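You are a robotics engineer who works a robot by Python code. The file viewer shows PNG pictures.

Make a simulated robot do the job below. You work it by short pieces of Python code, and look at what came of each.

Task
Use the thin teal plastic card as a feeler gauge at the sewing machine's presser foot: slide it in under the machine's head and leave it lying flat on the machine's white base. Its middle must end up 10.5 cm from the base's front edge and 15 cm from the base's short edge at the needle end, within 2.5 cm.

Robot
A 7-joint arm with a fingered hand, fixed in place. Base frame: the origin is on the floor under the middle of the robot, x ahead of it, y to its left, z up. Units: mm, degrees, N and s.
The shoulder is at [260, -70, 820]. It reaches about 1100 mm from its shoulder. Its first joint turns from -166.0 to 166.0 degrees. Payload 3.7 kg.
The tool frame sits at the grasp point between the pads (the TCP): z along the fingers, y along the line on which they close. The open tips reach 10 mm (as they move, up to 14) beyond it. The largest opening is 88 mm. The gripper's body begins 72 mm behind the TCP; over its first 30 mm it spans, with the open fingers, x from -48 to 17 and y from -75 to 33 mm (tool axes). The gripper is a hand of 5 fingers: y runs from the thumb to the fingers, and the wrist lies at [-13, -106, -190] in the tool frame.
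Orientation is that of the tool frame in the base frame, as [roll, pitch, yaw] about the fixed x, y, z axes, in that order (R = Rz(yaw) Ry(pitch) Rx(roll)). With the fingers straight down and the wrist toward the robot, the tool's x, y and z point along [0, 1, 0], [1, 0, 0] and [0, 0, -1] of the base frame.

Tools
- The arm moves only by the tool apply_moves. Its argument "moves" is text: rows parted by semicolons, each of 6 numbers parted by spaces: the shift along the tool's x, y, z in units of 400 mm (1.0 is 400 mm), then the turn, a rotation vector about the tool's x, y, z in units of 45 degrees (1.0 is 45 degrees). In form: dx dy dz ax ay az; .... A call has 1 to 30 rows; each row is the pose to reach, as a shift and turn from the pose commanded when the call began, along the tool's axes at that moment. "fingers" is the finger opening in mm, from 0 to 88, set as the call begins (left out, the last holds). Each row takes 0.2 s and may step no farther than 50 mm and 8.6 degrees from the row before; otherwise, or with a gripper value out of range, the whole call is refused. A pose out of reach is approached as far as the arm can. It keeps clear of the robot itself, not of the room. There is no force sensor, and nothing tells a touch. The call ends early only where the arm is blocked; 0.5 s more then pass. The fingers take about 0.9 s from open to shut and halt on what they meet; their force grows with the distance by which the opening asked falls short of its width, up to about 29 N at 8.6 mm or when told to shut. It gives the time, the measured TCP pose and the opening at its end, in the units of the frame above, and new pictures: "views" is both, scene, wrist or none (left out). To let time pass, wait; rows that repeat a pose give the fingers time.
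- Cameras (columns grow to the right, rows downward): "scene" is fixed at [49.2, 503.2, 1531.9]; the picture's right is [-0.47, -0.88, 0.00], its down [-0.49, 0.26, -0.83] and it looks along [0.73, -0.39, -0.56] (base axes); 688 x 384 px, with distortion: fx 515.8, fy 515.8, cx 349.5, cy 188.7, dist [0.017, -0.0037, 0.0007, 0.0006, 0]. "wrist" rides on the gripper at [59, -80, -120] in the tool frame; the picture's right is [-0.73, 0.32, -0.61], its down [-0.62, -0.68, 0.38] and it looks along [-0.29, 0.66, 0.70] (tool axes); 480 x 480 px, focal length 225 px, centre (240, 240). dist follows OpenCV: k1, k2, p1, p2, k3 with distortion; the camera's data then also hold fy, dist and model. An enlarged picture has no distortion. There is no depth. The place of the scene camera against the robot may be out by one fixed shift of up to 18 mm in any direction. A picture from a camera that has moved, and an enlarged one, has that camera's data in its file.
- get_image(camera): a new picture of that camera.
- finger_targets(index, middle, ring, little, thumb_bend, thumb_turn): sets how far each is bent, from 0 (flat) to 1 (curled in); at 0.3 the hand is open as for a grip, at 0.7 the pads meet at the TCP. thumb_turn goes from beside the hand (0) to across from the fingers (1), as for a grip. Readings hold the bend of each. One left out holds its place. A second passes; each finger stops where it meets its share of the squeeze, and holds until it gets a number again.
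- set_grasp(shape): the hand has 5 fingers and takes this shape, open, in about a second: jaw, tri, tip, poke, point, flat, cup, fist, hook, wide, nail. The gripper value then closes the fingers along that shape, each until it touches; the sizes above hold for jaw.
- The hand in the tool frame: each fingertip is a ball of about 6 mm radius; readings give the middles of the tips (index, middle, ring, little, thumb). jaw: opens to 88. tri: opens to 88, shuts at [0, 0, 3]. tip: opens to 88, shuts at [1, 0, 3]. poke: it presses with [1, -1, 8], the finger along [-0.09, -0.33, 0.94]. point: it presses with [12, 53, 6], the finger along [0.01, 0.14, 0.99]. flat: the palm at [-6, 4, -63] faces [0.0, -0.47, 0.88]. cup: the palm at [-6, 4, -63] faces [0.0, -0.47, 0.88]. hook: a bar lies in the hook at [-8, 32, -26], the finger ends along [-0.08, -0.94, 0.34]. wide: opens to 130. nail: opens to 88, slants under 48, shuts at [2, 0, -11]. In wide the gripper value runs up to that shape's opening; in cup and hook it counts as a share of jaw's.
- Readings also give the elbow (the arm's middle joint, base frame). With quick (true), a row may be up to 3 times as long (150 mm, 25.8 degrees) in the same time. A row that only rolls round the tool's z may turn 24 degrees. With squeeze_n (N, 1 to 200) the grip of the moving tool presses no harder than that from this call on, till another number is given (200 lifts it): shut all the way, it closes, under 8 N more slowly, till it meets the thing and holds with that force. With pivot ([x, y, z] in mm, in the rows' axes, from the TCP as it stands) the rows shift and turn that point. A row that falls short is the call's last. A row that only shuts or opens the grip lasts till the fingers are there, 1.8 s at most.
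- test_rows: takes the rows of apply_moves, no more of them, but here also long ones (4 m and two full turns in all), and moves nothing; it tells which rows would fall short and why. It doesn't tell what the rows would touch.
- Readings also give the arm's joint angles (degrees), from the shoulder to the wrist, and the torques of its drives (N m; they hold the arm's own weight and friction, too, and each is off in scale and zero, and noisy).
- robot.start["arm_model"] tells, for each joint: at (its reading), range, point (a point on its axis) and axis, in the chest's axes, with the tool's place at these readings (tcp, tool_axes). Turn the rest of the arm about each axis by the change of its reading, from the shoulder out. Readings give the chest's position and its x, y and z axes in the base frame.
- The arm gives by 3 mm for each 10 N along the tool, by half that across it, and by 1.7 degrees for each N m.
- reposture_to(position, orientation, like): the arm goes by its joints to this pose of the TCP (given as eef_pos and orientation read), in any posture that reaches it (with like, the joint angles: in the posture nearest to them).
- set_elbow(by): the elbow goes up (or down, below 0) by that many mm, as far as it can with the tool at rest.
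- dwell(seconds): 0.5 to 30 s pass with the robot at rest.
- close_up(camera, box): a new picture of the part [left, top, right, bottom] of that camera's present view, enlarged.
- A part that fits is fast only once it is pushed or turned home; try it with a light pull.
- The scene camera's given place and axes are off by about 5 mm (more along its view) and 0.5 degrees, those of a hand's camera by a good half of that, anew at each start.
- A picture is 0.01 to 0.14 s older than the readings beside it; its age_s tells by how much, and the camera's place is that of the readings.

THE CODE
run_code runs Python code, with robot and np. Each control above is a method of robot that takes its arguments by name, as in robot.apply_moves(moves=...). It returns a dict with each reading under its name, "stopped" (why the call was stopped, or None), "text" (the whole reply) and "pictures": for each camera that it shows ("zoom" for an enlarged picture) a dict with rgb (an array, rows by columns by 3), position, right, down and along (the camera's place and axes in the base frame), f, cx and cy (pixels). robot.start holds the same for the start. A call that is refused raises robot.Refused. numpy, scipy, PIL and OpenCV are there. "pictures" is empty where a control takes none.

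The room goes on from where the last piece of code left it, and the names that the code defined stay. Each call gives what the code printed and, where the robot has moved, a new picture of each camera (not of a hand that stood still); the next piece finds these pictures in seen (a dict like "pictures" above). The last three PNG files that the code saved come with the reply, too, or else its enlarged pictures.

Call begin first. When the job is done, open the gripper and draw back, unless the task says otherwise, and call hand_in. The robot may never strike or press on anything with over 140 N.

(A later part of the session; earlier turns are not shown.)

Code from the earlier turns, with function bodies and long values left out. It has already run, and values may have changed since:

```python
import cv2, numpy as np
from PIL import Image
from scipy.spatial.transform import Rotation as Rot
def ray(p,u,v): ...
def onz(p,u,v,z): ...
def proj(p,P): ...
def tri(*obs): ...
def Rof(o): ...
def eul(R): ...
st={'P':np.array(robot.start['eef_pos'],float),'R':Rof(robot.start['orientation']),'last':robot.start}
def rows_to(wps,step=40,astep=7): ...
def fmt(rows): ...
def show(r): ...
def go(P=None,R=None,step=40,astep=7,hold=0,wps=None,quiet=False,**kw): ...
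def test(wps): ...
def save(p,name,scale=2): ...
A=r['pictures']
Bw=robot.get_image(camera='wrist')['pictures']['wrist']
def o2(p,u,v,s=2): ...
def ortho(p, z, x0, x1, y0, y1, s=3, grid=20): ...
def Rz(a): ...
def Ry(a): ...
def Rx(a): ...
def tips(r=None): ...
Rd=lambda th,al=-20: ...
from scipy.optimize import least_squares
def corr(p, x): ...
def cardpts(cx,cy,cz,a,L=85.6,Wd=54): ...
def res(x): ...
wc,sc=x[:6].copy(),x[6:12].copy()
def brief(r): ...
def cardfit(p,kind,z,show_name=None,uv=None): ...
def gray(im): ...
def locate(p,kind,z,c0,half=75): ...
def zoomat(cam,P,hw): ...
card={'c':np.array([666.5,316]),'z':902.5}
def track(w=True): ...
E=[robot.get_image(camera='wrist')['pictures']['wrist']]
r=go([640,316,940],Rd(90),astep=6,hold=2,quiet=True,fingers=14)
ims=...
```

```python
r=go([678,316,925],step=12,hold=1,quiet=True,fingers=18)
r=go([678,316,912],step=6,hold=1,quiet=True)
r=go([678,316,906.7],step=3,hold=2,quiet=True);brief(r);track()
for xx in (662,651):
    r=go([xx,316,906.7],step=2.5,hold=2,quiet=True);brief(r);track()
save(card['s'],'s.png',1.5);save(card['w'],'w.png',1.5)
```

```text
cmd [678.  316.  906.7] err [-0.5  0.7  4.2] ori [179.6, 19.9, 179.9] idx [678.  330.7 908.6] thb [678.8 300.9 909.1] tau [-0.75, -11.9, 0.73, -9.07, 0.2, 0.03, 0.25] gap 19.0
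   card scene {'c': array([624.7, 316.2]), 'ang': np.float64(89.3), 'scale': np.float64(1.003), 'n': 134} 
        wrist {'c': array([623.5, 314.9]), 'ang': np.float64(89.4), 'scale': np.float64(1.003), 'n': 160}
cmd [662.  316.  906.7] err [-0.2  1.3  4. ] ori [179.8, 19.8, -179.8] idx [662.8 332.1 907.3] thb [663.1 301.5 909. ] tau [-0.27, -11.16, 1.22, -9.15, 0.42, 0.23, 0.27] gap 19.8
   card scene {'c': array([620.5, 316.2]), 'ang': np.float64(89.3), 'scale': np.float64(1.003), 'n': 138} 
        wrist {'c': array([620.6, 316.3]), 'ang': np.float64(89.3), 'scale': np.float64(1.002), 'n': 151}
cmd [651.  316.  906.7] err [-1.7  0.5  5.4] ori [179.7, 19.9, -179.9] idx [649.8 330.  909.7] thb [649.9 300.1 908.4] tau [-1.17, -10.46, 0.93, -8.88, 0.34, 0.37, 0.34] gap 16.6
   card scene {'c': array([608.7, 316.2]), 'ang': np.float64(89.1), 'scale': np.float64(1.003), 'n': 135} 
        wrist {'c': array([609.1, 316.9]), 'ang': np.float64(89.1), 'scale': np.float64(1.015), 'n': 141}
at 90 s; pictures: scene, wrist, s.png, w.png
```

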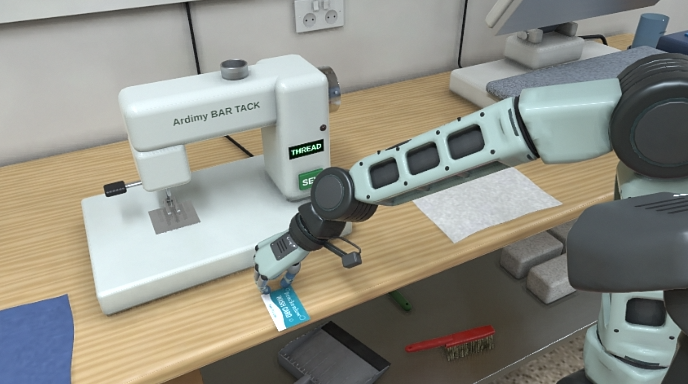

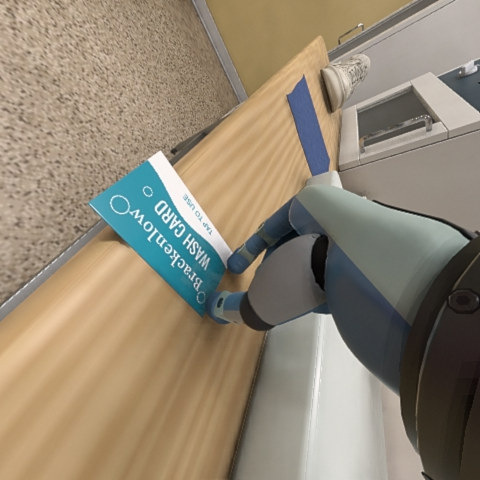

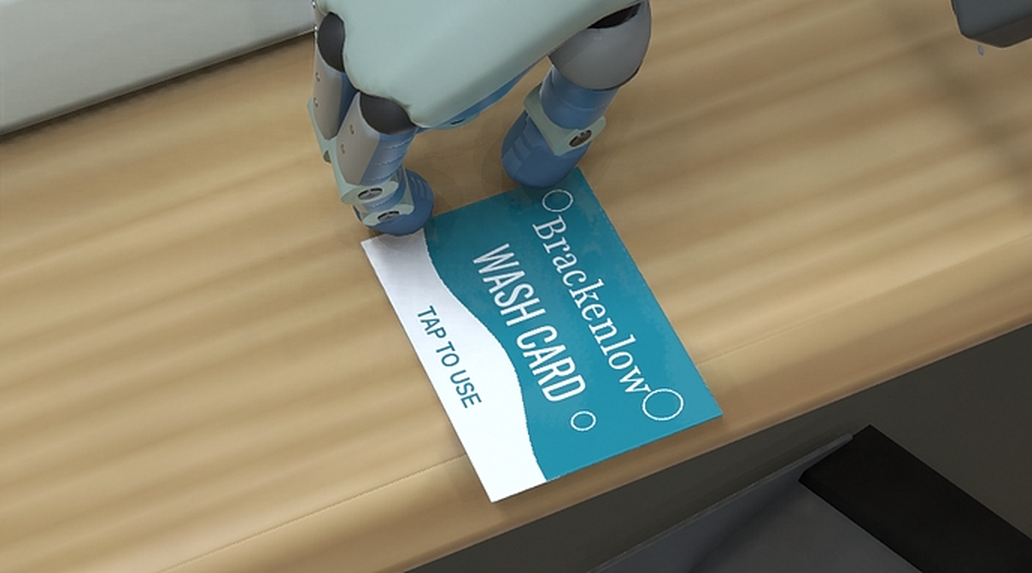

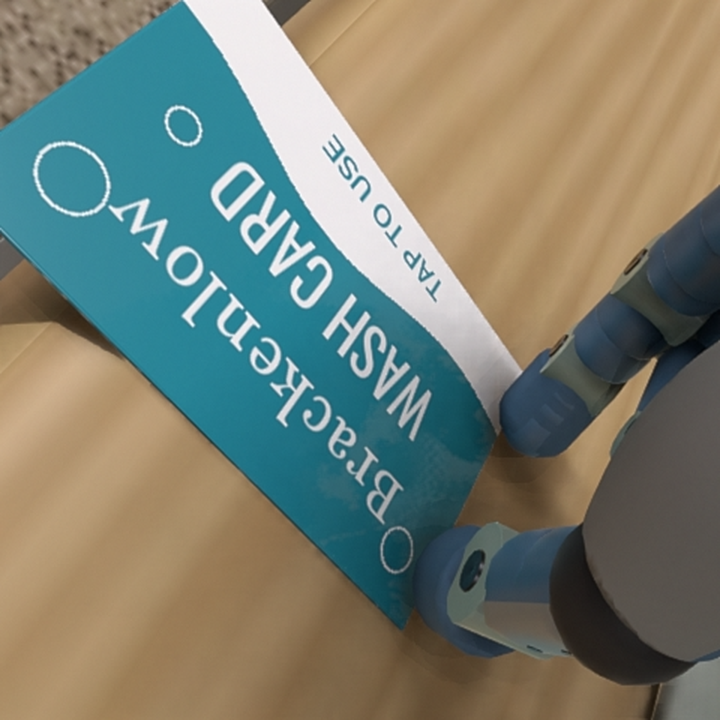

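```python
r=go([645,316,906.7],step=2,hold=2,quiet=True);brief(r);track()
dx=card['c'][0]-598.0
r=go([645-dx,316,906.7],step=1.5,hold=2,quiet=True);brief(r);track()
r=go([st['P'][0]+6,316,909],step=2,hold=0,quiet=True)
r=go([st['P'][0]+4,316,945],step=8,hold=2,quiet=True);brief(r);track()
save(card['s'],'s.png',1.5);save(card['w'],'w.png',1.5)
```

```text
cmd [645.  316.  906.7] err [0.6 0.5 3. ] ori [179.7, 19.9, -179.9] idx [644.9 323.4 908.2] thb [645.8 307.3 908.4] tau [-0.45, -10.57, 1.1, -9.54, 0.45, 0.07, 0.17] gap 15.7
   card scene {'c': array([602.4, 321.7]), 'ang': np.float64(89.3), 'scale': np.float64(1.003), 'n': 127} 
        wrist {'c': array([601.6, 321.7]), 'ang': np.float64(89.2), 'scale': np.float64(0.994), 'n': 161}
cmd [641.  316.  906.7] err [-0.8  1.   3.4] ori [179.7, 19.9, 179.9] idx [641.2 331.9 907.4] thb [642.8 300.7 908.5] tau [-0.18, -9.41, 1.03, -8.35, 0.28, 0.22, 0.22] gap 18.4
   card scene {'c': array([599.1, 322.2]), 'ang': np.float64(89.2), 'scale': np.float64(1.002), 'n': 119} 
        wrist {'c': array([597.2, 321.1]), 'ang': np.float64(89.3), 'scale': np.float64(0.991), 'n': 157}
cmd [651. 316. 945.] err [-1.1  1.4  2.7] ori [179.7, 19.9, 179.9] idx [651.2 332.4 943.7] thb [650.9 301.3 945.2] tau [-0.11, -10.52, 0.59, -11.01, 0.54, -0.2, 0.19] gap 17.5
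   card scene {'c': array([599.1, 322.2]), 'ang': np.float64(89.3), 'scale': np.float64(1.003), 'n': 136} 
        wrist {'c': array([598.7, 321.7]), 'ang': np.float64(89.3), 'scale': np.float64(0.997), 'n': 164}
at 96 s; pictures: scene, wrist, s.png, w.png
```

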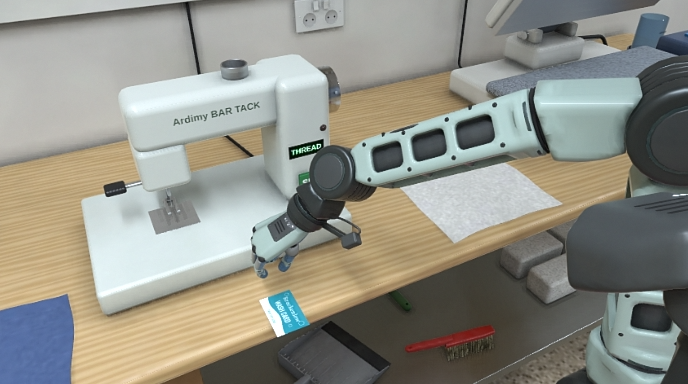

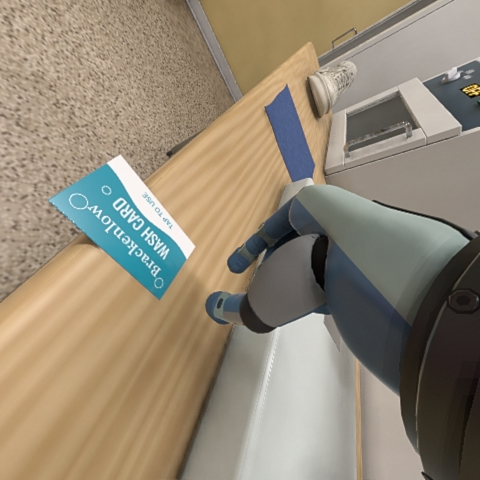

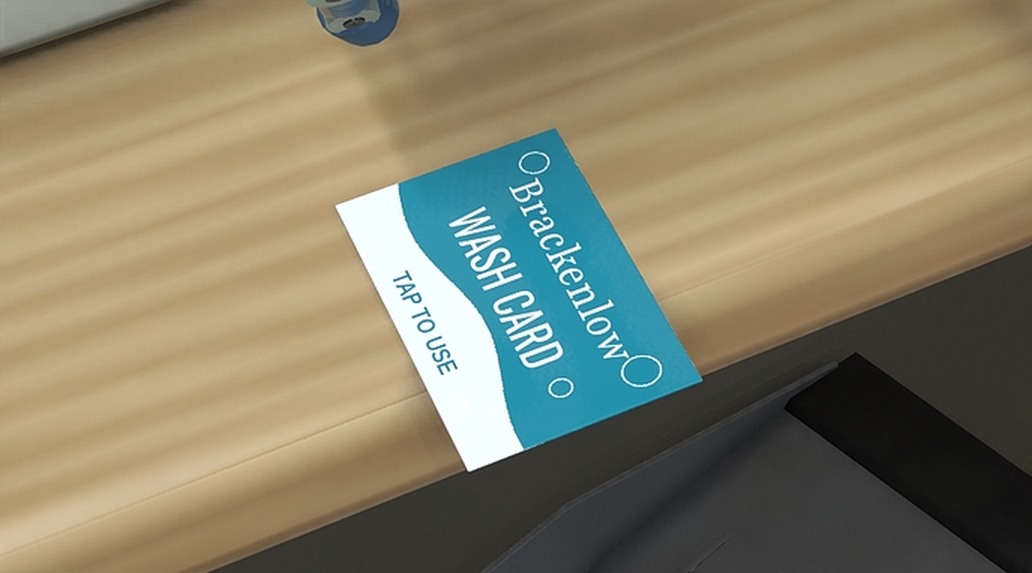

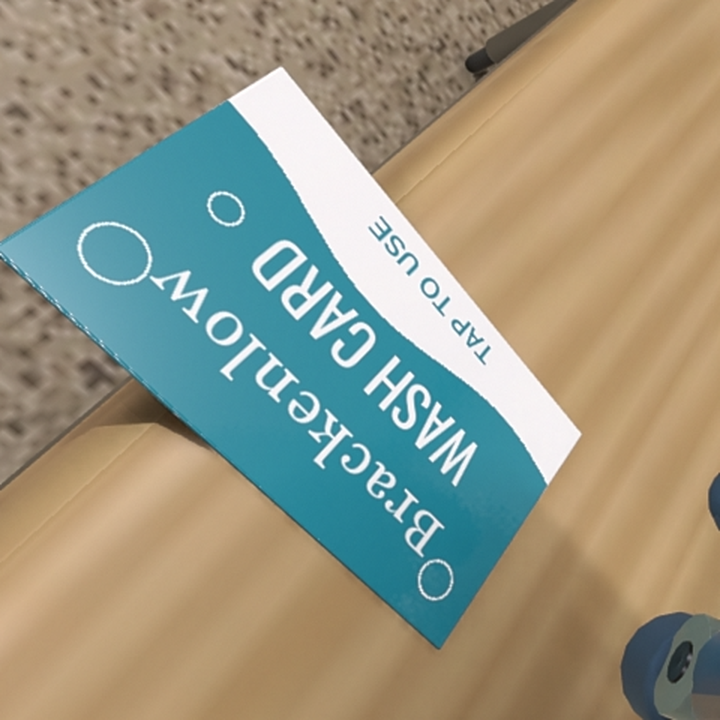

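```python
Ru0=np.array([[0,-1,0],[0,0,-1],[1,0,0]],float).T
Ru=lambda psi=0,tilt=0: Rz(psi)@Ry(tilt)@Ru0
print(np.linalg.det(Ru0))
r=go([600,316,1040],step=25,hold=1)
for psi in (0,15,30):
    print('psi',psi)
    test([([560,322,1040],Ru(psi)),([500,322,1000],Ru(psi)),([500,322,903],Ru(psi)),([564,322,903],Ru(psi)),([564,322,990],Ru(psi)),([700,430,990],Ru(psi)),([705,430,953],Ru(psi)),([650,430,953],Ru(psi))])
```

```text
1.0
t 97.0 pos [600.7, 315.4, 1042.1] ori [179.7, 20.0, -179.9] gap 17.5 stopped None | cmd [ 600.  316. 1040.] [-180.   20. -180.]
   q [2.8, -9.1, 41.2, 110.9, 35.2, 42.1, -76.2] tau [-0.12, -5.39, -1.16, -11.83, 0.46, -0.31, 0.26] elbow [218.8, -39.7, 1284.2]
psi 0
every row is in reach
fingertips at the last pose, as now bent (base frame): [[653.0, 431.0, 941.0], [609.0, 438.0, 959.0], [602.0, 452.0, 962.0], [597.0, 462.0, 963.0], [651.0, 431.0, 972.0]]
psi 15
every row is in reach
fingertips at the last pose, as now bent (base frame): [[653.0, 432.0, 941.0], [609.0, 427.0, 959.0], [598.0, 439.0, 962.0], [591.0, 447.0, 963.0], [651.0, 431.0, 972.0]]
psi 30
every row is in reach
fingertips at the last pose, as now bent (base frame): [[653.0, 433.0, 941.0], [611.0, 417.0, 959.0], [598.0, 425.0, 962.0], [589.0, 432.0, 963.0], [651.0, 432.0, 972.0]]
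at 97 s; pictures: scene, wrist
```

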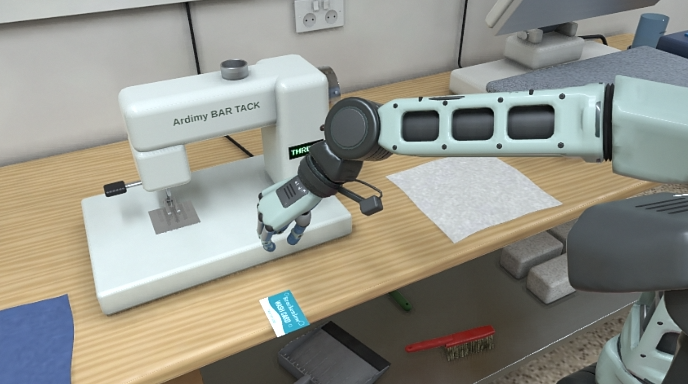

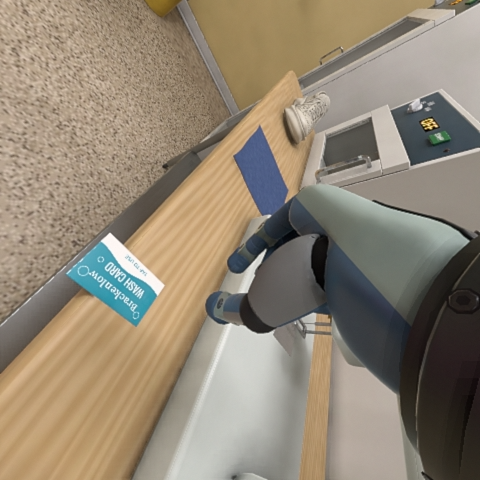

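```python
r=go([560,322,1040],Ru(0),astep=6,hold=2)
r=robot.set_grasp(shape='tri')
r=go([520,322,990],step=20,hold=3,fingers=30,views='both');print(r['fingertips'])
save(r['pictures']['scene'],'s.png',2)
```

```text
t 101.3 pos [560.5, 322.5, 1041.3] ori [-90.1, 0.0, -90.2] gap 17.5 stopped None | cmd [ 560.  322. 1040.] [-90.   0. -90.]
   q [13.3, -13.9, 77.6, 116.9, -45.4, 51.4, -88.4] tau [-0.81, 2.86, -2.81, -11.12, -0.33, 0.22, 0.27] elbow [168.2, -4.1, 1276.8]
t 104.2 pos [519.0, 322.8, 994.5] ori [-90.1, 0.0, -90.1] gap 30.6 stopped None | cmd [520. 322. 990.] [-90.   0. -90.]
   q [14.6, -17.0, 83.1, 122.5, -44.9, 49.1, -81.5] tau [-0.2, 5.4, -3.38, -10.08, -0.34, 0.29, 0.2] elbow [144.2, 1.7, 1267.4]
[[7.5, 21.3, 3.6], [-7.2, 21.5, 3.5], [-21.1, -6.0, -45.9], [-30.3, -6.6, -51.8], [0.1, -20.8, 1.5]]
at 104 s; pictures: scene, wrist, s.png
```

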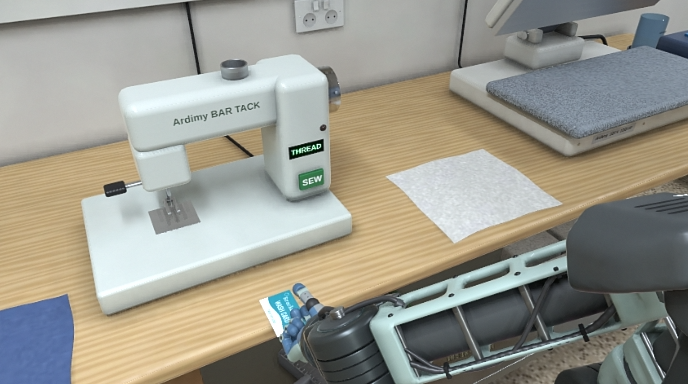

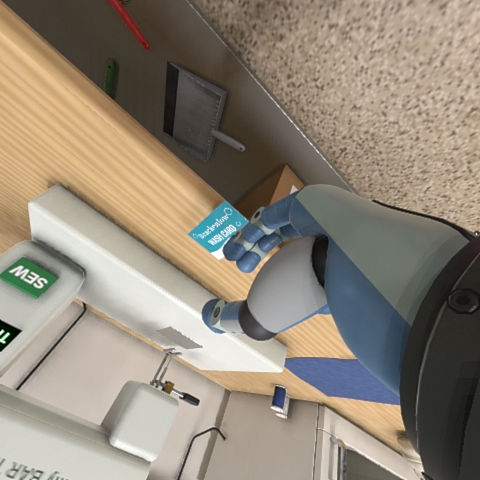

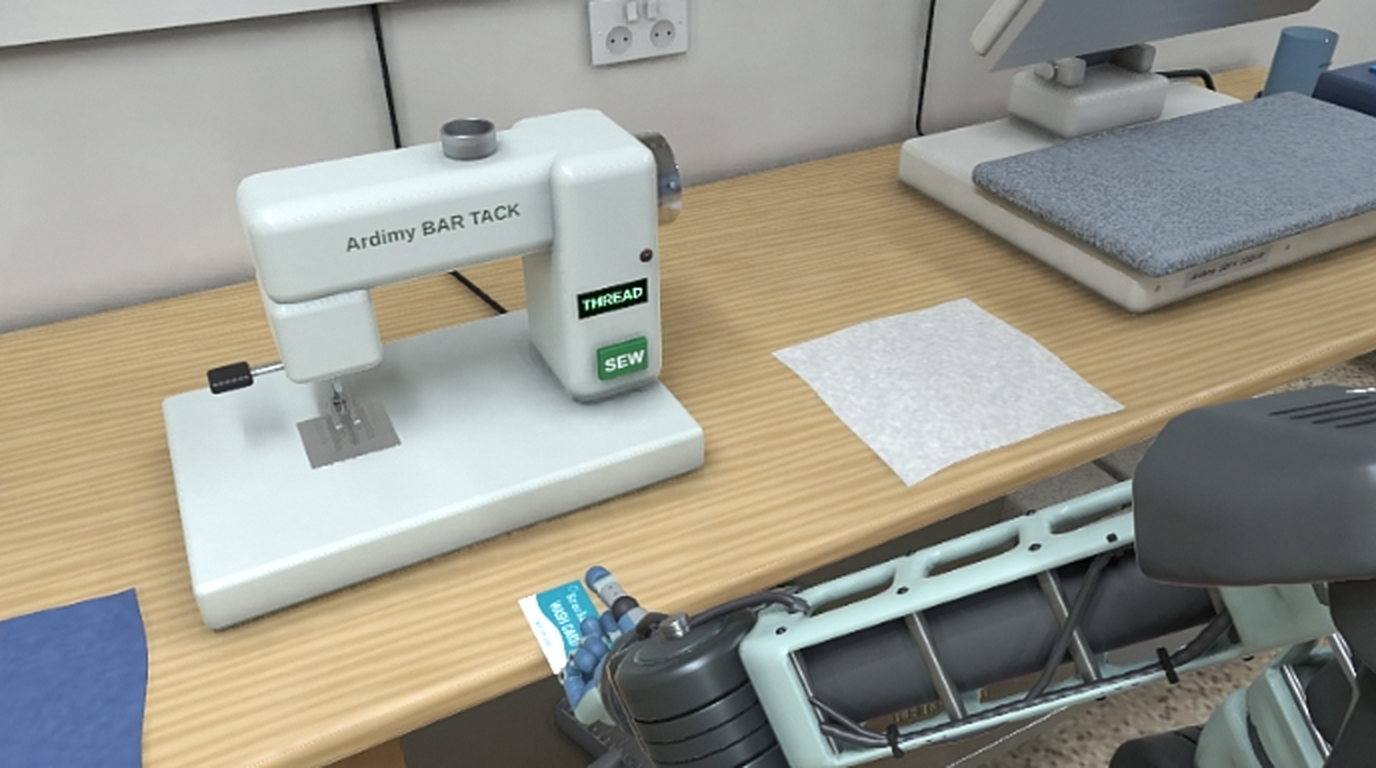

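```python
r=go([520,322,930],step=15,hold=1,quiet=True);brief(r);track()
r=go([525,322,900.5],step=10,hold=3,quiet=True);brief(r);track()
print(locate(card['w'],'w',902.5,card['c']), 'uncorrected:');_w=wc.copy();wc=np.zeros(6);print(locate(card['w'],'w',902.5,card['c']));wc=_w
save(card['s'],'s.png',1.5);save(card['w'],'w.png',2)
print([proj(corr(card['w'],wc),t)*2 for t in tips()[[0,1,4]]],[proj(card['w'],t)*2 for t in tips()[[0,1,4]]])
```

```text
cmd [520. 322. 930.] err [-0.6 -0.2  3.4] ori [-90.0, 0.0, -90.1] idx [523.  314.3 912.1] thb [520.9 321.7 954.2] tau [-0.54, 9.04, -4.55, -9.23, -0.3, 0.45, 0.16] gap 30.8
   card scene {'c': array([599.2, 322.2]), 'ang': np.float64(89.3), 'scale': np.float64(1.003), 'n': 133} 
        wrist {'c': array([594.1, 323. ]), 'ang': np.float64(89.1), 'scale': np.float64(0.98), 'n': 148}
cmd [525.  322.  900.5] err [-2.2  0.6  3.2] ori [-90.2, 0.0, -90.2] idx [526.3 315.1 882.4] thb [524.4 322.5 924.5] tau [-0.47, 10.59, -5.22, -8.53, -0.27, 0.38, 0.14] gap 30.8
   card scene {'c': array([599.1, 322.2]), 'ang': np.float64(89.2), 'scale': np.float64(1.004), 'n': 133} 
        wrist {'c': array([593.5, 323.1]), 'ang': np.float64(89.2), 'scale': np.float64(0.981), 'n': 101}
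{'c': array([593.5, 323.1]), 'ang': np.float64(89.2), 'scale': np.float64(0.981), 'n': 98} uncorrected:
{'c': array([595.5, 319.7]), 'ang': np.float64(89.7), 'scale': np.float64(0.994), 'n': 96}
[array([729. , 219.1]), array([808.1, 280.9]), array([659.7, 518.2])] [array([753.6, 235.7]), array([830.2, 296.8]), array([687.9, 530.9])]
at 107 s; pictures: scene, wrist, s.png, w.png
```

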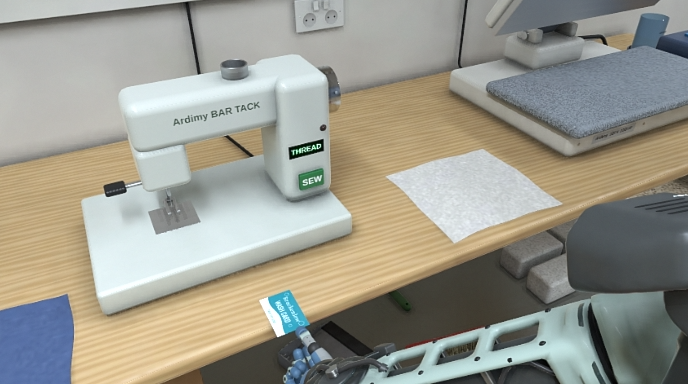

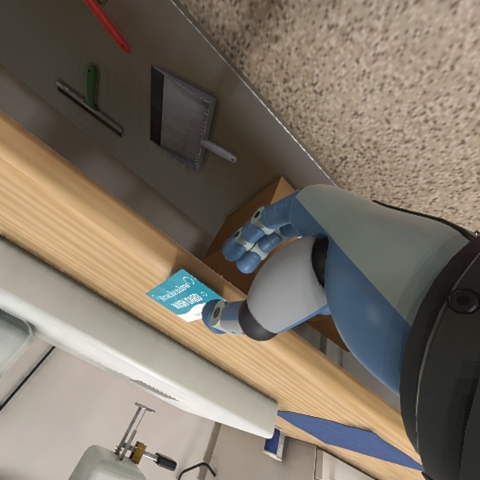

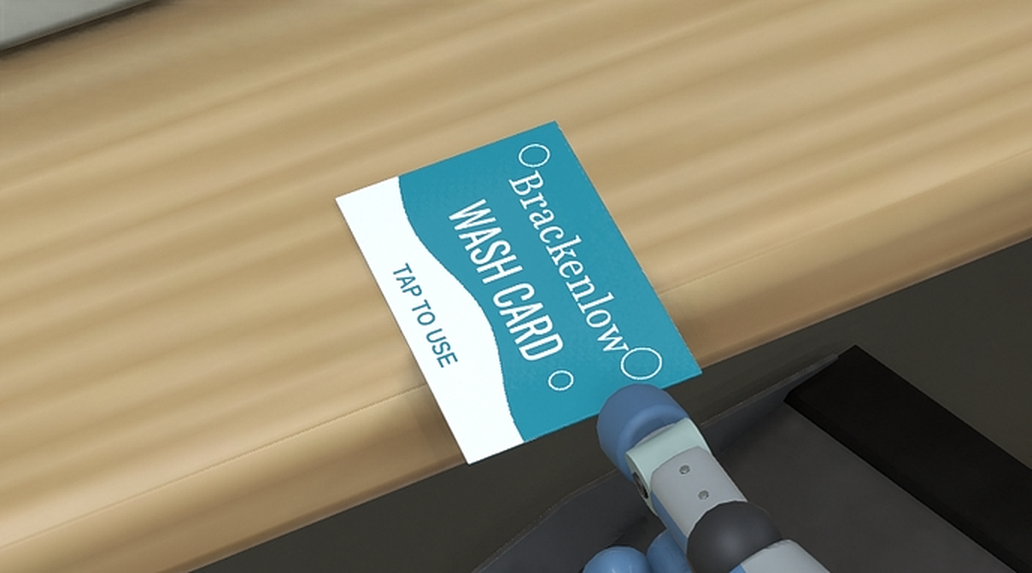

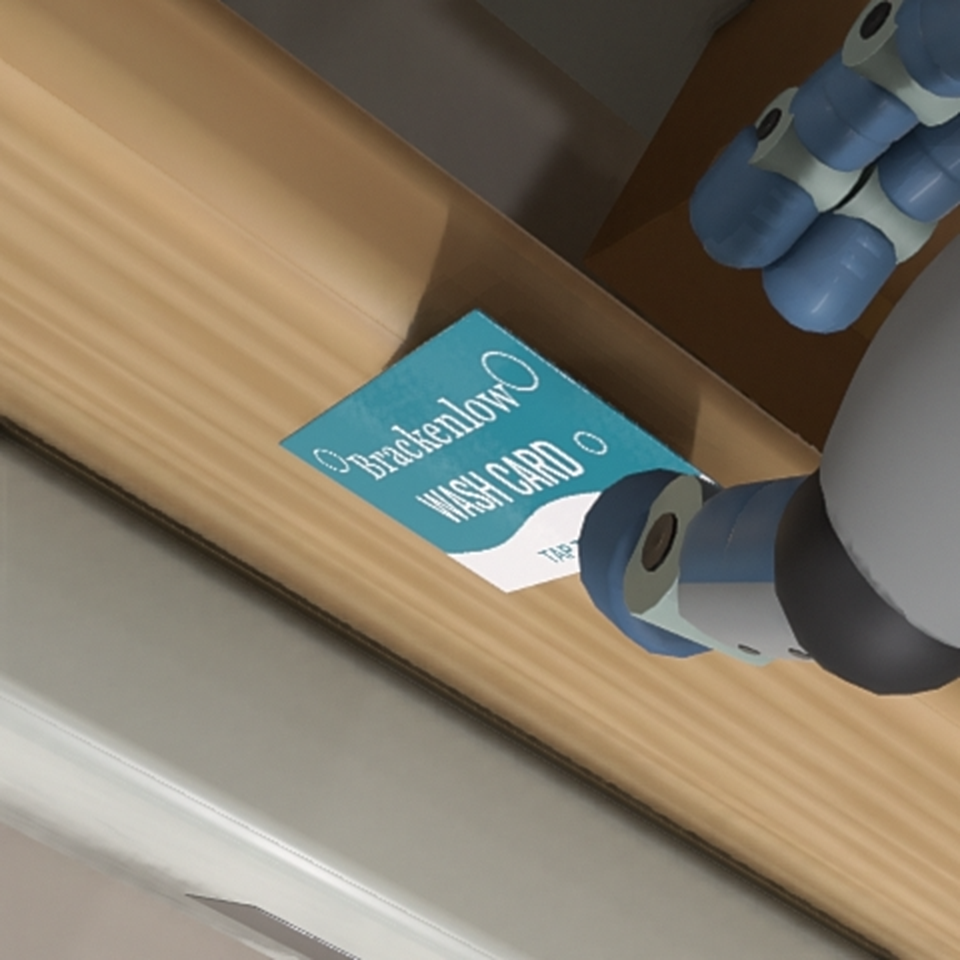

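```python
r=go([548,321.5,899.5],step=8,hold=2,quiet=True,fingers=20);brief(r)
r=go([563,321.5,899.5],step=4,hold=3,quiet=True);brief(r);track();print(r['fingertips'])
save(card['s'],'s.png',1.5);save(card['w'],'w.png',2)
```

```text
cmd [548.  321.5 899.5] err [-1.5  0.4  4.2] ori [-90.2, 0.0, -90.2] idx [548.4 315.  887.5] thb [548.7 321.3 919.3] tau [-0.62, 11.14, -5.19, -8.44, -0.22, 0.33, 0.18] gap 20.2
cmd [563.  321.5 899.5] err [-0.4  2.1  3.4] ori [-90.2, 0.0, -90.3] idx [564.5 316.7 886.7] thb [565.8 324.6 919.5] tau [-0.57, 11.41, -5.1, -8.5, -0.18, 0.34, 0.22] gap 18.4
   card scene {'c': array([599.2, 322.1]), 'ang': np.float64(89.5), 'scale': np.float64(1.003), 'n': 102} 
        wrist {'c': array([594. , 322.1]), 'ang': np.float64(89.2), 'scale': np.float64(0.976), 'n': 115}
[[6.9, 16.2, 2.0], [-6.8, 15.8, 2.6], [-20.7, -5.8, -46.9], [-31.0, -7.1, -51.0], [-1.0, -16.6, 3.1]]
at 109 s; pictures: scene, wrist, s.png, w.png
```

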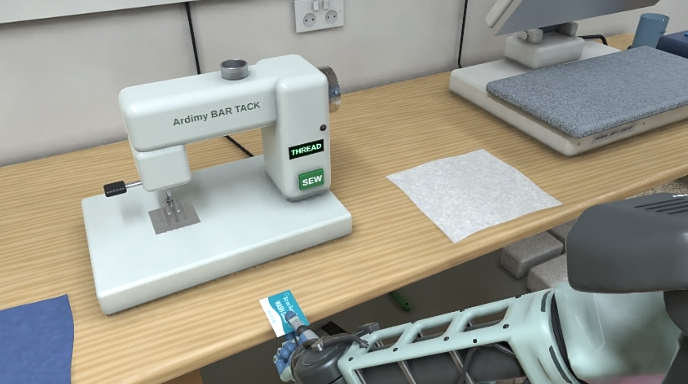

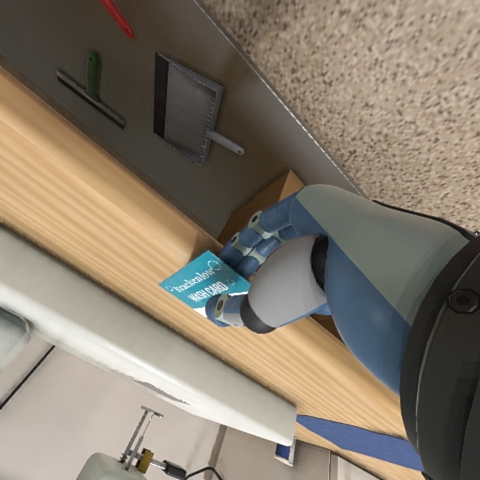

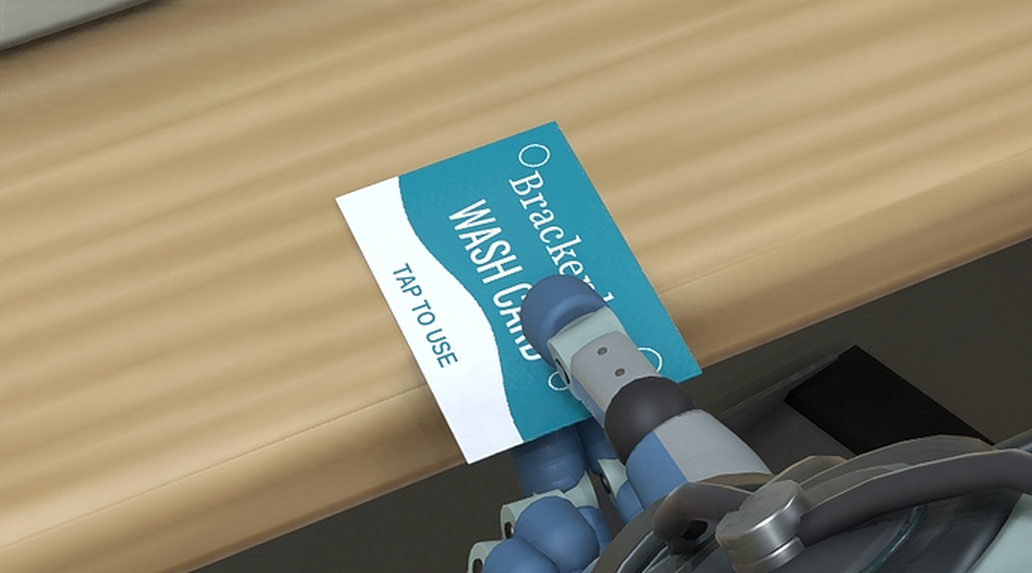

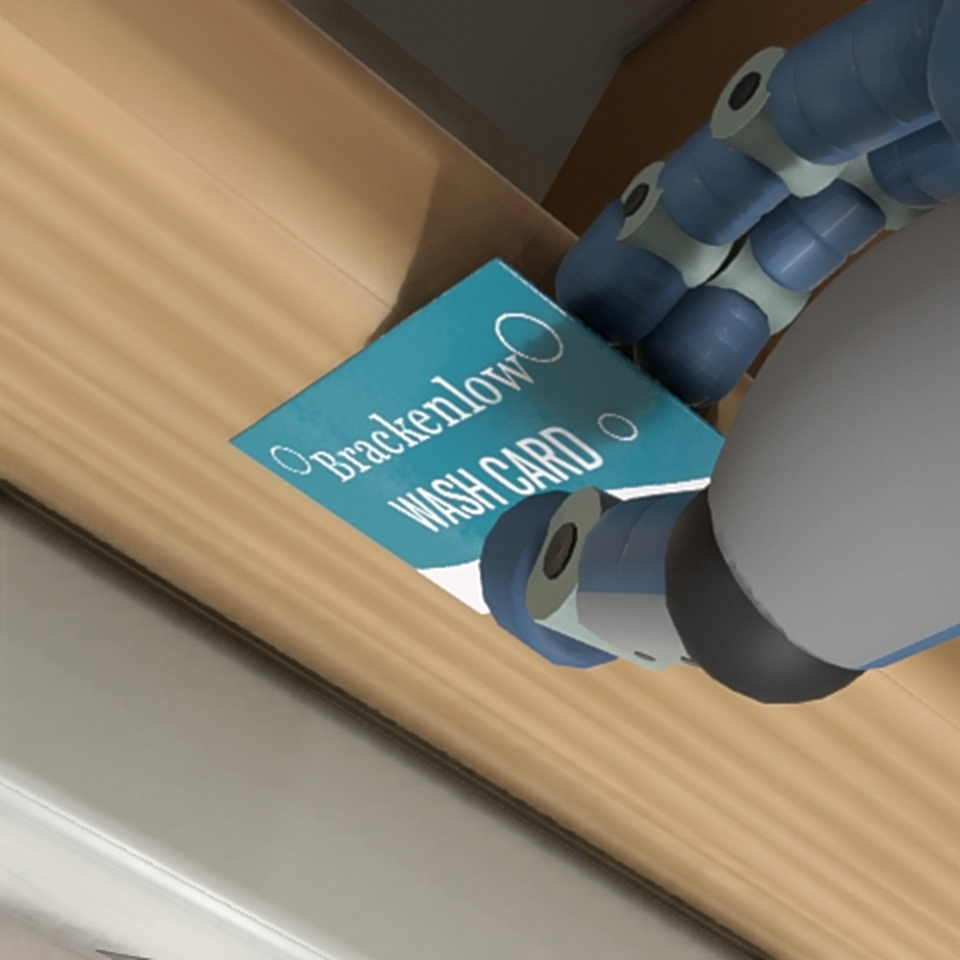

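```python
r=go(hold=3,quiet=True,fingers=7,squeeze_n=6);brief(r);track();print(r['fingertips'])
save(card['w'],'w0.png',1.5)
r=go(hold=8,quiet=True,fingers=0,squeeze_n=6);brief(r);track();print(r['fingertips'],r['bend']);print(r['text'])
save(card['s'],'s.png',1.5);save(card['w'],'w.png',2)
```

```text
cmd [563.  321.5 899.5] err [-0.4  2.   3.4] ori [-90.2, 0.0, -90.3] idx [565.7 316.5 893.8] thb [565.4 323.3 913. ] tau [-0.39, 11.1, -4.88, -8.41, -0.23, 0.28, 0.18] gap 6.3
   card scene {'c': array([599.2, 322.1]), 'ang': np.float64(89.4), 'scale': np.float64(1.002), 'n': 116} 
        wrist {'c': array([594. , 322.2]), 'ang': np.float64(89.2), 'scale': np.float64(0.978), 'n': 88}
[[7.0, 9.1, 3.2], [-6.7, 10.3, 3.0], [-21.3, -6.3, -45.9], [-30.3, -7.4, -52.1], [0.2, -10.1, 2.8]]
cmd [563.  321.5 899.5] err [-0.4  2.   3.4] ori [-90.2, 0.0, -90.4] idx [566.1 315.7 898.7] thb [566.4 323.6 908. ] tau [-0.29, 11.45, -4.65, -8.56, -0.15, 0.3, 0.15] gap 0.1
   card scene {'c': array([602.6, 321.8]), 'ang': np.float64(88.7), 'scale': np.float64(1.026), 'n': 75} 
        wrist {'c': array([601.1, 325.2]), 'ang': np.float64(89.3), 'scale': np.float64(1.06), 'n': 49}
[[7.8, 4.2, 3.6], [-9.1, 4.9, 2.8], [-20.3, -4.9, -54.0], [-31.1, -5.6, -58.7], [-0.1, -5.1, 3.8]] [0.7, 0.7, 1.0, 1.0, 0.7, 1.0]
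t: 112.9
eef_pos: [562.6, 323.5, 902.9]
orientation: [-90.2, 0.0, -90.4]
finger_gap: 0.1
shape: tri
bend: [0.7, 0.7, 1.0, 1.0, 0.7, 1.0]
fingertips: [[7.8, 4.2, 3.6], [-9.1, 4.9, 2.8], [-20.3, -4.9, -54.0], [-31.1, -5.6, -58.7], [-0.1, -5.1, 3.8]]
joint angles: [38.9, -25.9, 99.8, 128.2, -45.7, 31.8, -75.9]
joint torques: [-0.29, 11.45, -4.65, -8.56, -0.15, 0.3, 0.15]
elbow: [120.3, 94.3, 1236.9]
joints allow a turn about the tool's z of: [20.0, -20.0]
chest position: [261.0, -0.3, 820.0]
chest axes: [[1.0, 0.0, -0.0006], [0.0, 1.0, -0.0004], [0.0006, 0.0004, 1.0]]
at 113 s; pictures: scene, wrist, w0.png, s.png, w.png
```

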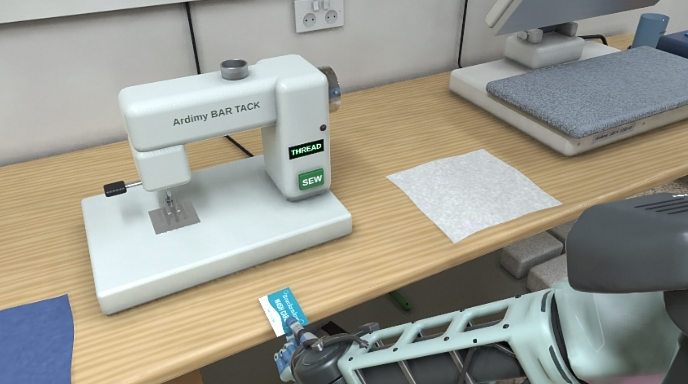

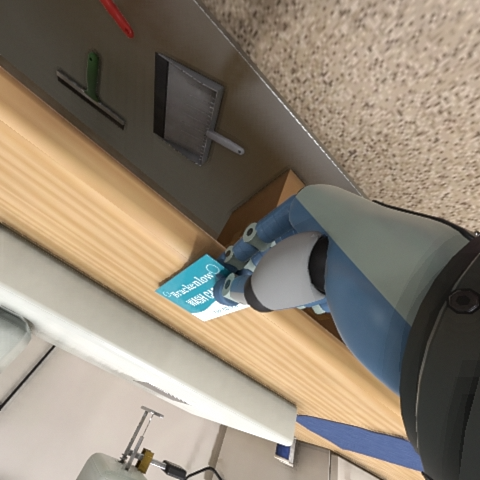

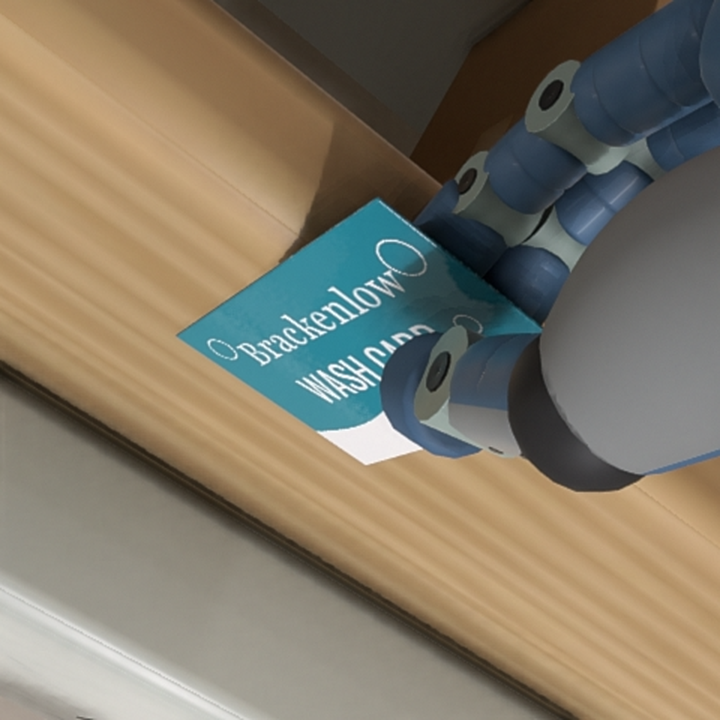

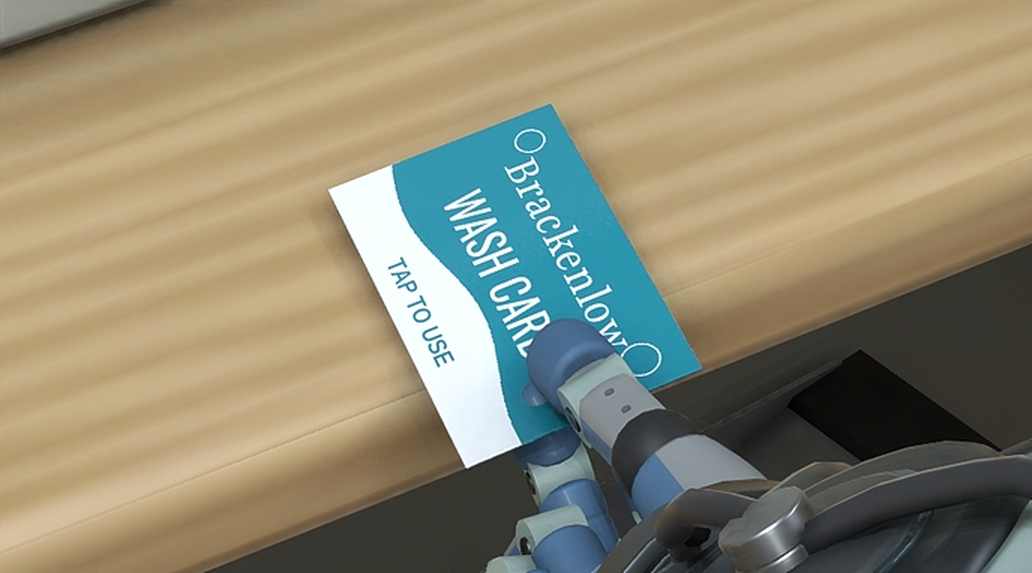

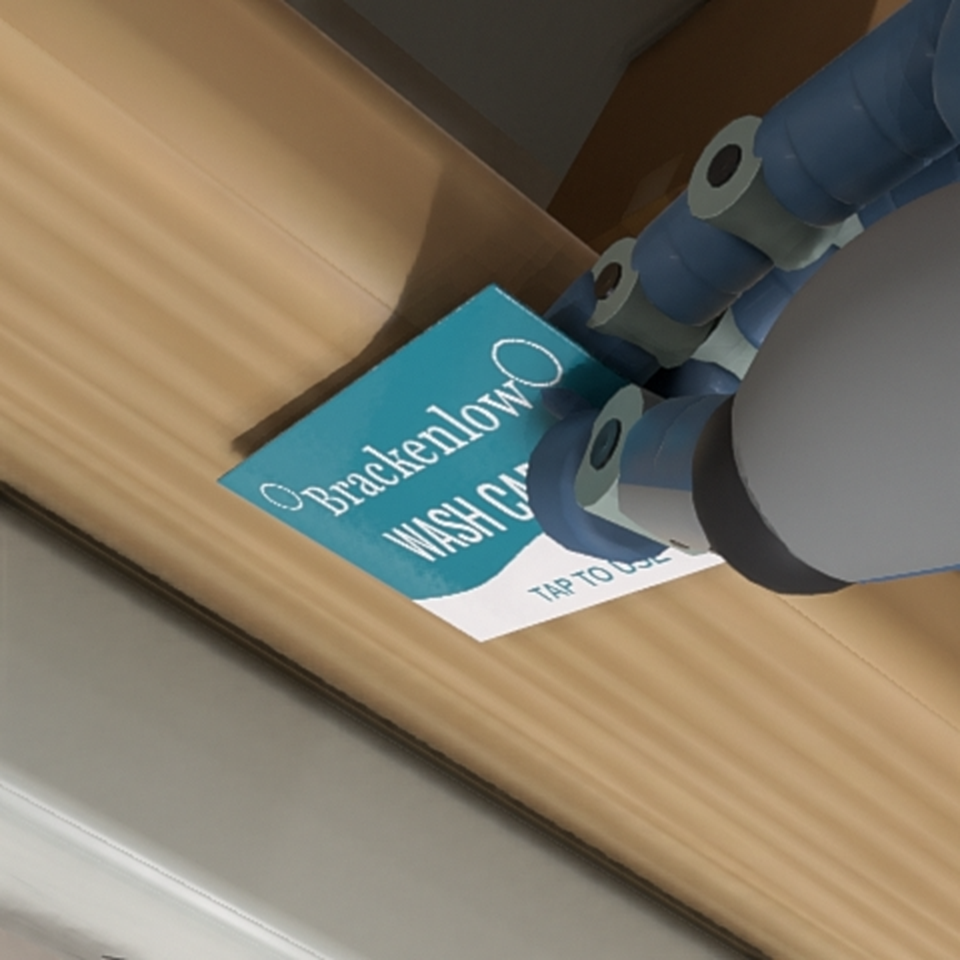

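```python
r=go([563,321.5,925],step=5,hold=2,quiet=True);brief(r);print(r['fingertips'])
G1=robot.close_up(camera='wrist',box=[135,200,295,360])['pictures']['zoom'];save(G1,'w.png',2)
G1s=zoomat('scene',[598,322,930],70);save(G1s,'s.png',1.5)
```

```text
cmd [563.  321.5 925. ] err [-1.9  1.4  1.8] ori [-90.3, 0.0, -90.1] idx [564.7 315.1 922.6] thb [564.9 323.  931.9] tau [-0.81, 9.79, -4.6, -8.71, -0.31, 0.36, 0.24] gap 0.1
[[7.8, 4.2, 3.6], [-9.1, 4.9, 2.8], [-21.3, -4.3, -54.7], [-31.1, -5.6, -58.7], [-0.1, -5.1, 3.8]]
at 115 s; pictures: scene, wrist, w.png, s.png
```

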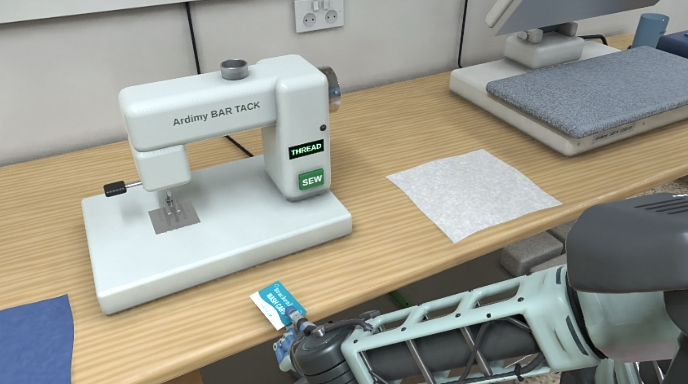

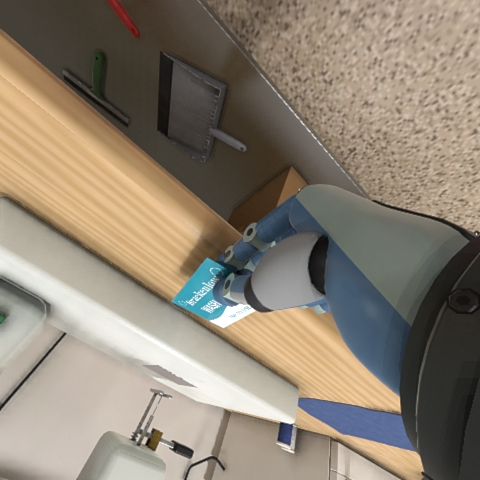

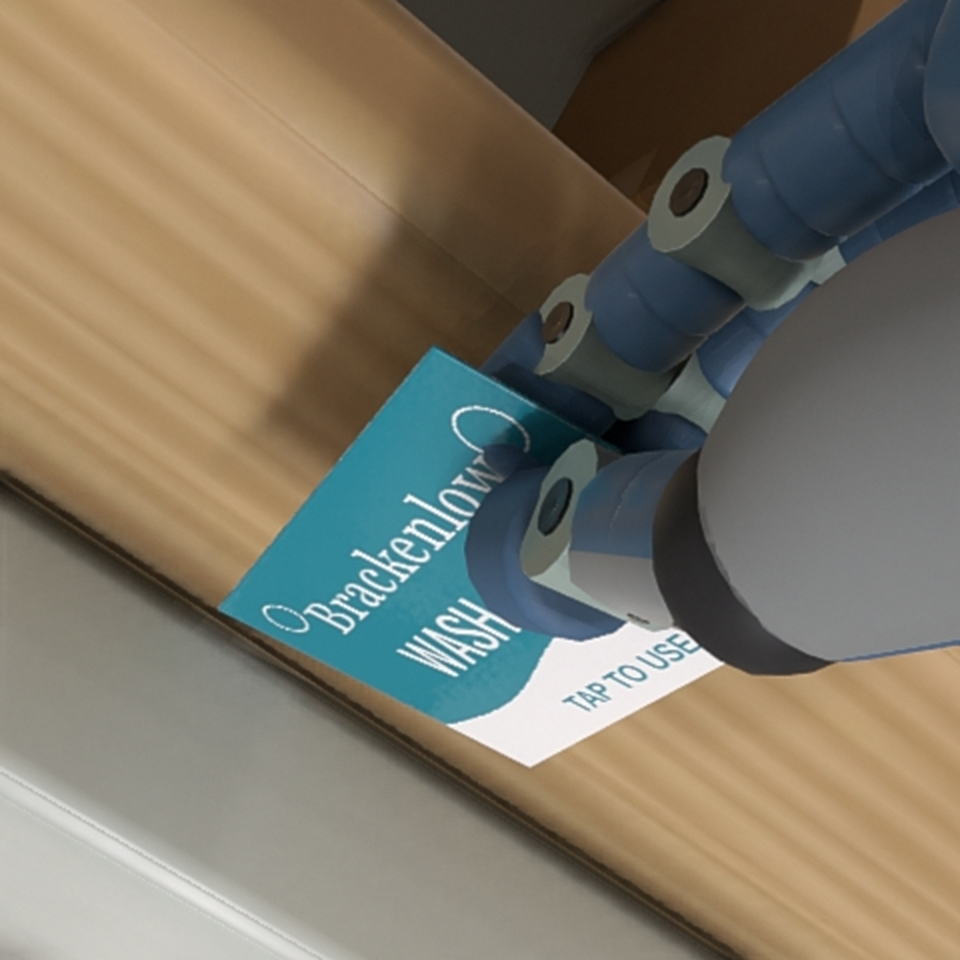

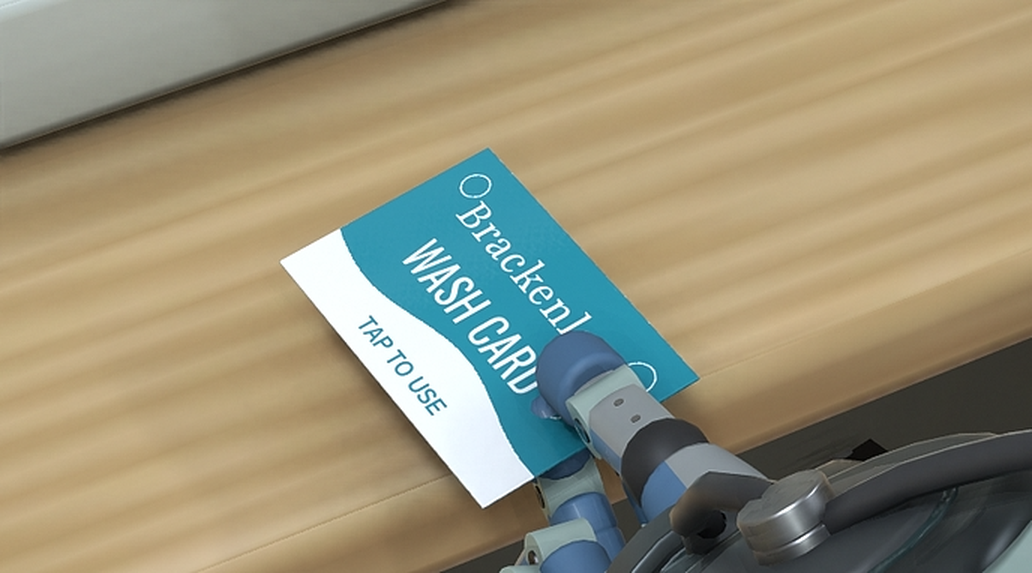

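```python
CL=np.array([[27,42.8,0],[27,-42.8,0],[-27,-42.8,0],[-27,42.8,0]])
def pnp(obs,P0,ang0=90):
    def f(x):
        R=Rz(ang0)@Rot.from_rotvec(np.radians(x[3:6])).as_matrix();out=[]
        for kind,i,ob in obs:
            o,d=ray(corr(ob[0],wc if kind=='w' else sc),ob[1],ob[2])
            Pt=x[:3]+R@CL[i]+(x[6:9] if kind=='s' else 0);out.extend((Pt-o)-d*((Pt-o)@d))
        out.extend(x[6:9]/10)
        return np.array(out)
    s=least_squares(f,np.r_[P0,0,0,0,0,0,0]);R=Rz(ang0)@Rot.from_rotvec(np.radians(s.x[3:6])).as_matrix()
    ax=-R[:,1];print('centre',s.x[:3],'yaw',round(np.degrees(np.arctan2(ax[1],ax[0])),1),'pitch up',round(np.degrees(np.arcsin(ax[2])),1),'roll(left up)',round(np.degrees(np.arcsin(R[2,0])),1),'scene off',s.x[6:9],'rms',np.sqrt(np.mean(s.fun**2)).round(2))
    print('  TCP-rel',s.x[:3]-np.array(st['last']['eef_pos']),' thumb in card',R.T@(tips()[4]-s.x[:3]))
    return s.x[:3],R
pnp([('w',3,o2(G1,433,348)),('w',2,o2(G1,219,608)),('w',1,o2(G1,529,767))]+[('s',i,o2(G1s,u,v,1.5)) for i,(u,v) in enumerate([(483,508),(280,262),(488,149),(699,379)])],[598,322,930])
pnp([('w',3,o2(card['w'],495,284)),('w',2,o2(card['w'],217,481)),('w',1,o2(card['w'],481,642))]+[('s',i,o2(card['s'],u,v,1.5)) for i,(u,v) in enumerate([(466,468),(329,189),(551,104),(701,370)])],[598,322,905])
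```

```text
centre [595.1 333.9 928.3] yaw 9.8 pitch up 1.8 roll(left up) -2.5 scene off [-0.2 -2.1  0.5] rms 0.07
  TCP-rel [34.  11.   1.5]  thumb in card [-5.8 31.5  4.3]
centre [598.8 324.4 903. ] yaw -0.7 pitch up 2.8 roll(left up) -2.1 scene off [ 1.  -1.9  1.6] rms 0.1
  TCP-rel [ 37.7   1.5 -23.8]  thumb in card [-2.9 32.4 30.4]
at 115 s; pictures: none, as the robot has not moved
```

```python
r=go(wps=[([563,321.5,945],Ru(0)),([575,325,965],Ru(0)),([600,340,975],Ru(0)),([630,370,975],Ru(0))],step=12,hold=2,quiet=True);brief(r);print(r['fingertips'])
G2=robot.close_up(camera='wrist',box=[135,200,295,360])['pictures']['zoom'];save(G2,'w.png',2)
G2s=zoomat('scene',st['P']+[35,5,3],70);save(G2s,'s.png',1.5)
```

```text
cmd [630. 370. 975.] err [-1.7 -0.6  2.7] ori [-90.2, 0.0, -89.8] idx [631.9 361.6 973.5] thb [632.1 369.5 982.8] tau [0.09, 11.65, -4.76, -10.08, -0.22, 0.18, 0.18] gap 0.1
[[7.8, 4.2, 3.6], [-9.1, 4.9, 2.8], [-21.3, -4.3, -54.7], [-31.1, -5.6, -58.7], [-0.1, -5.1, 3.8]]
at 118 s; pictures: scene, wrist, w.png, s.png
```

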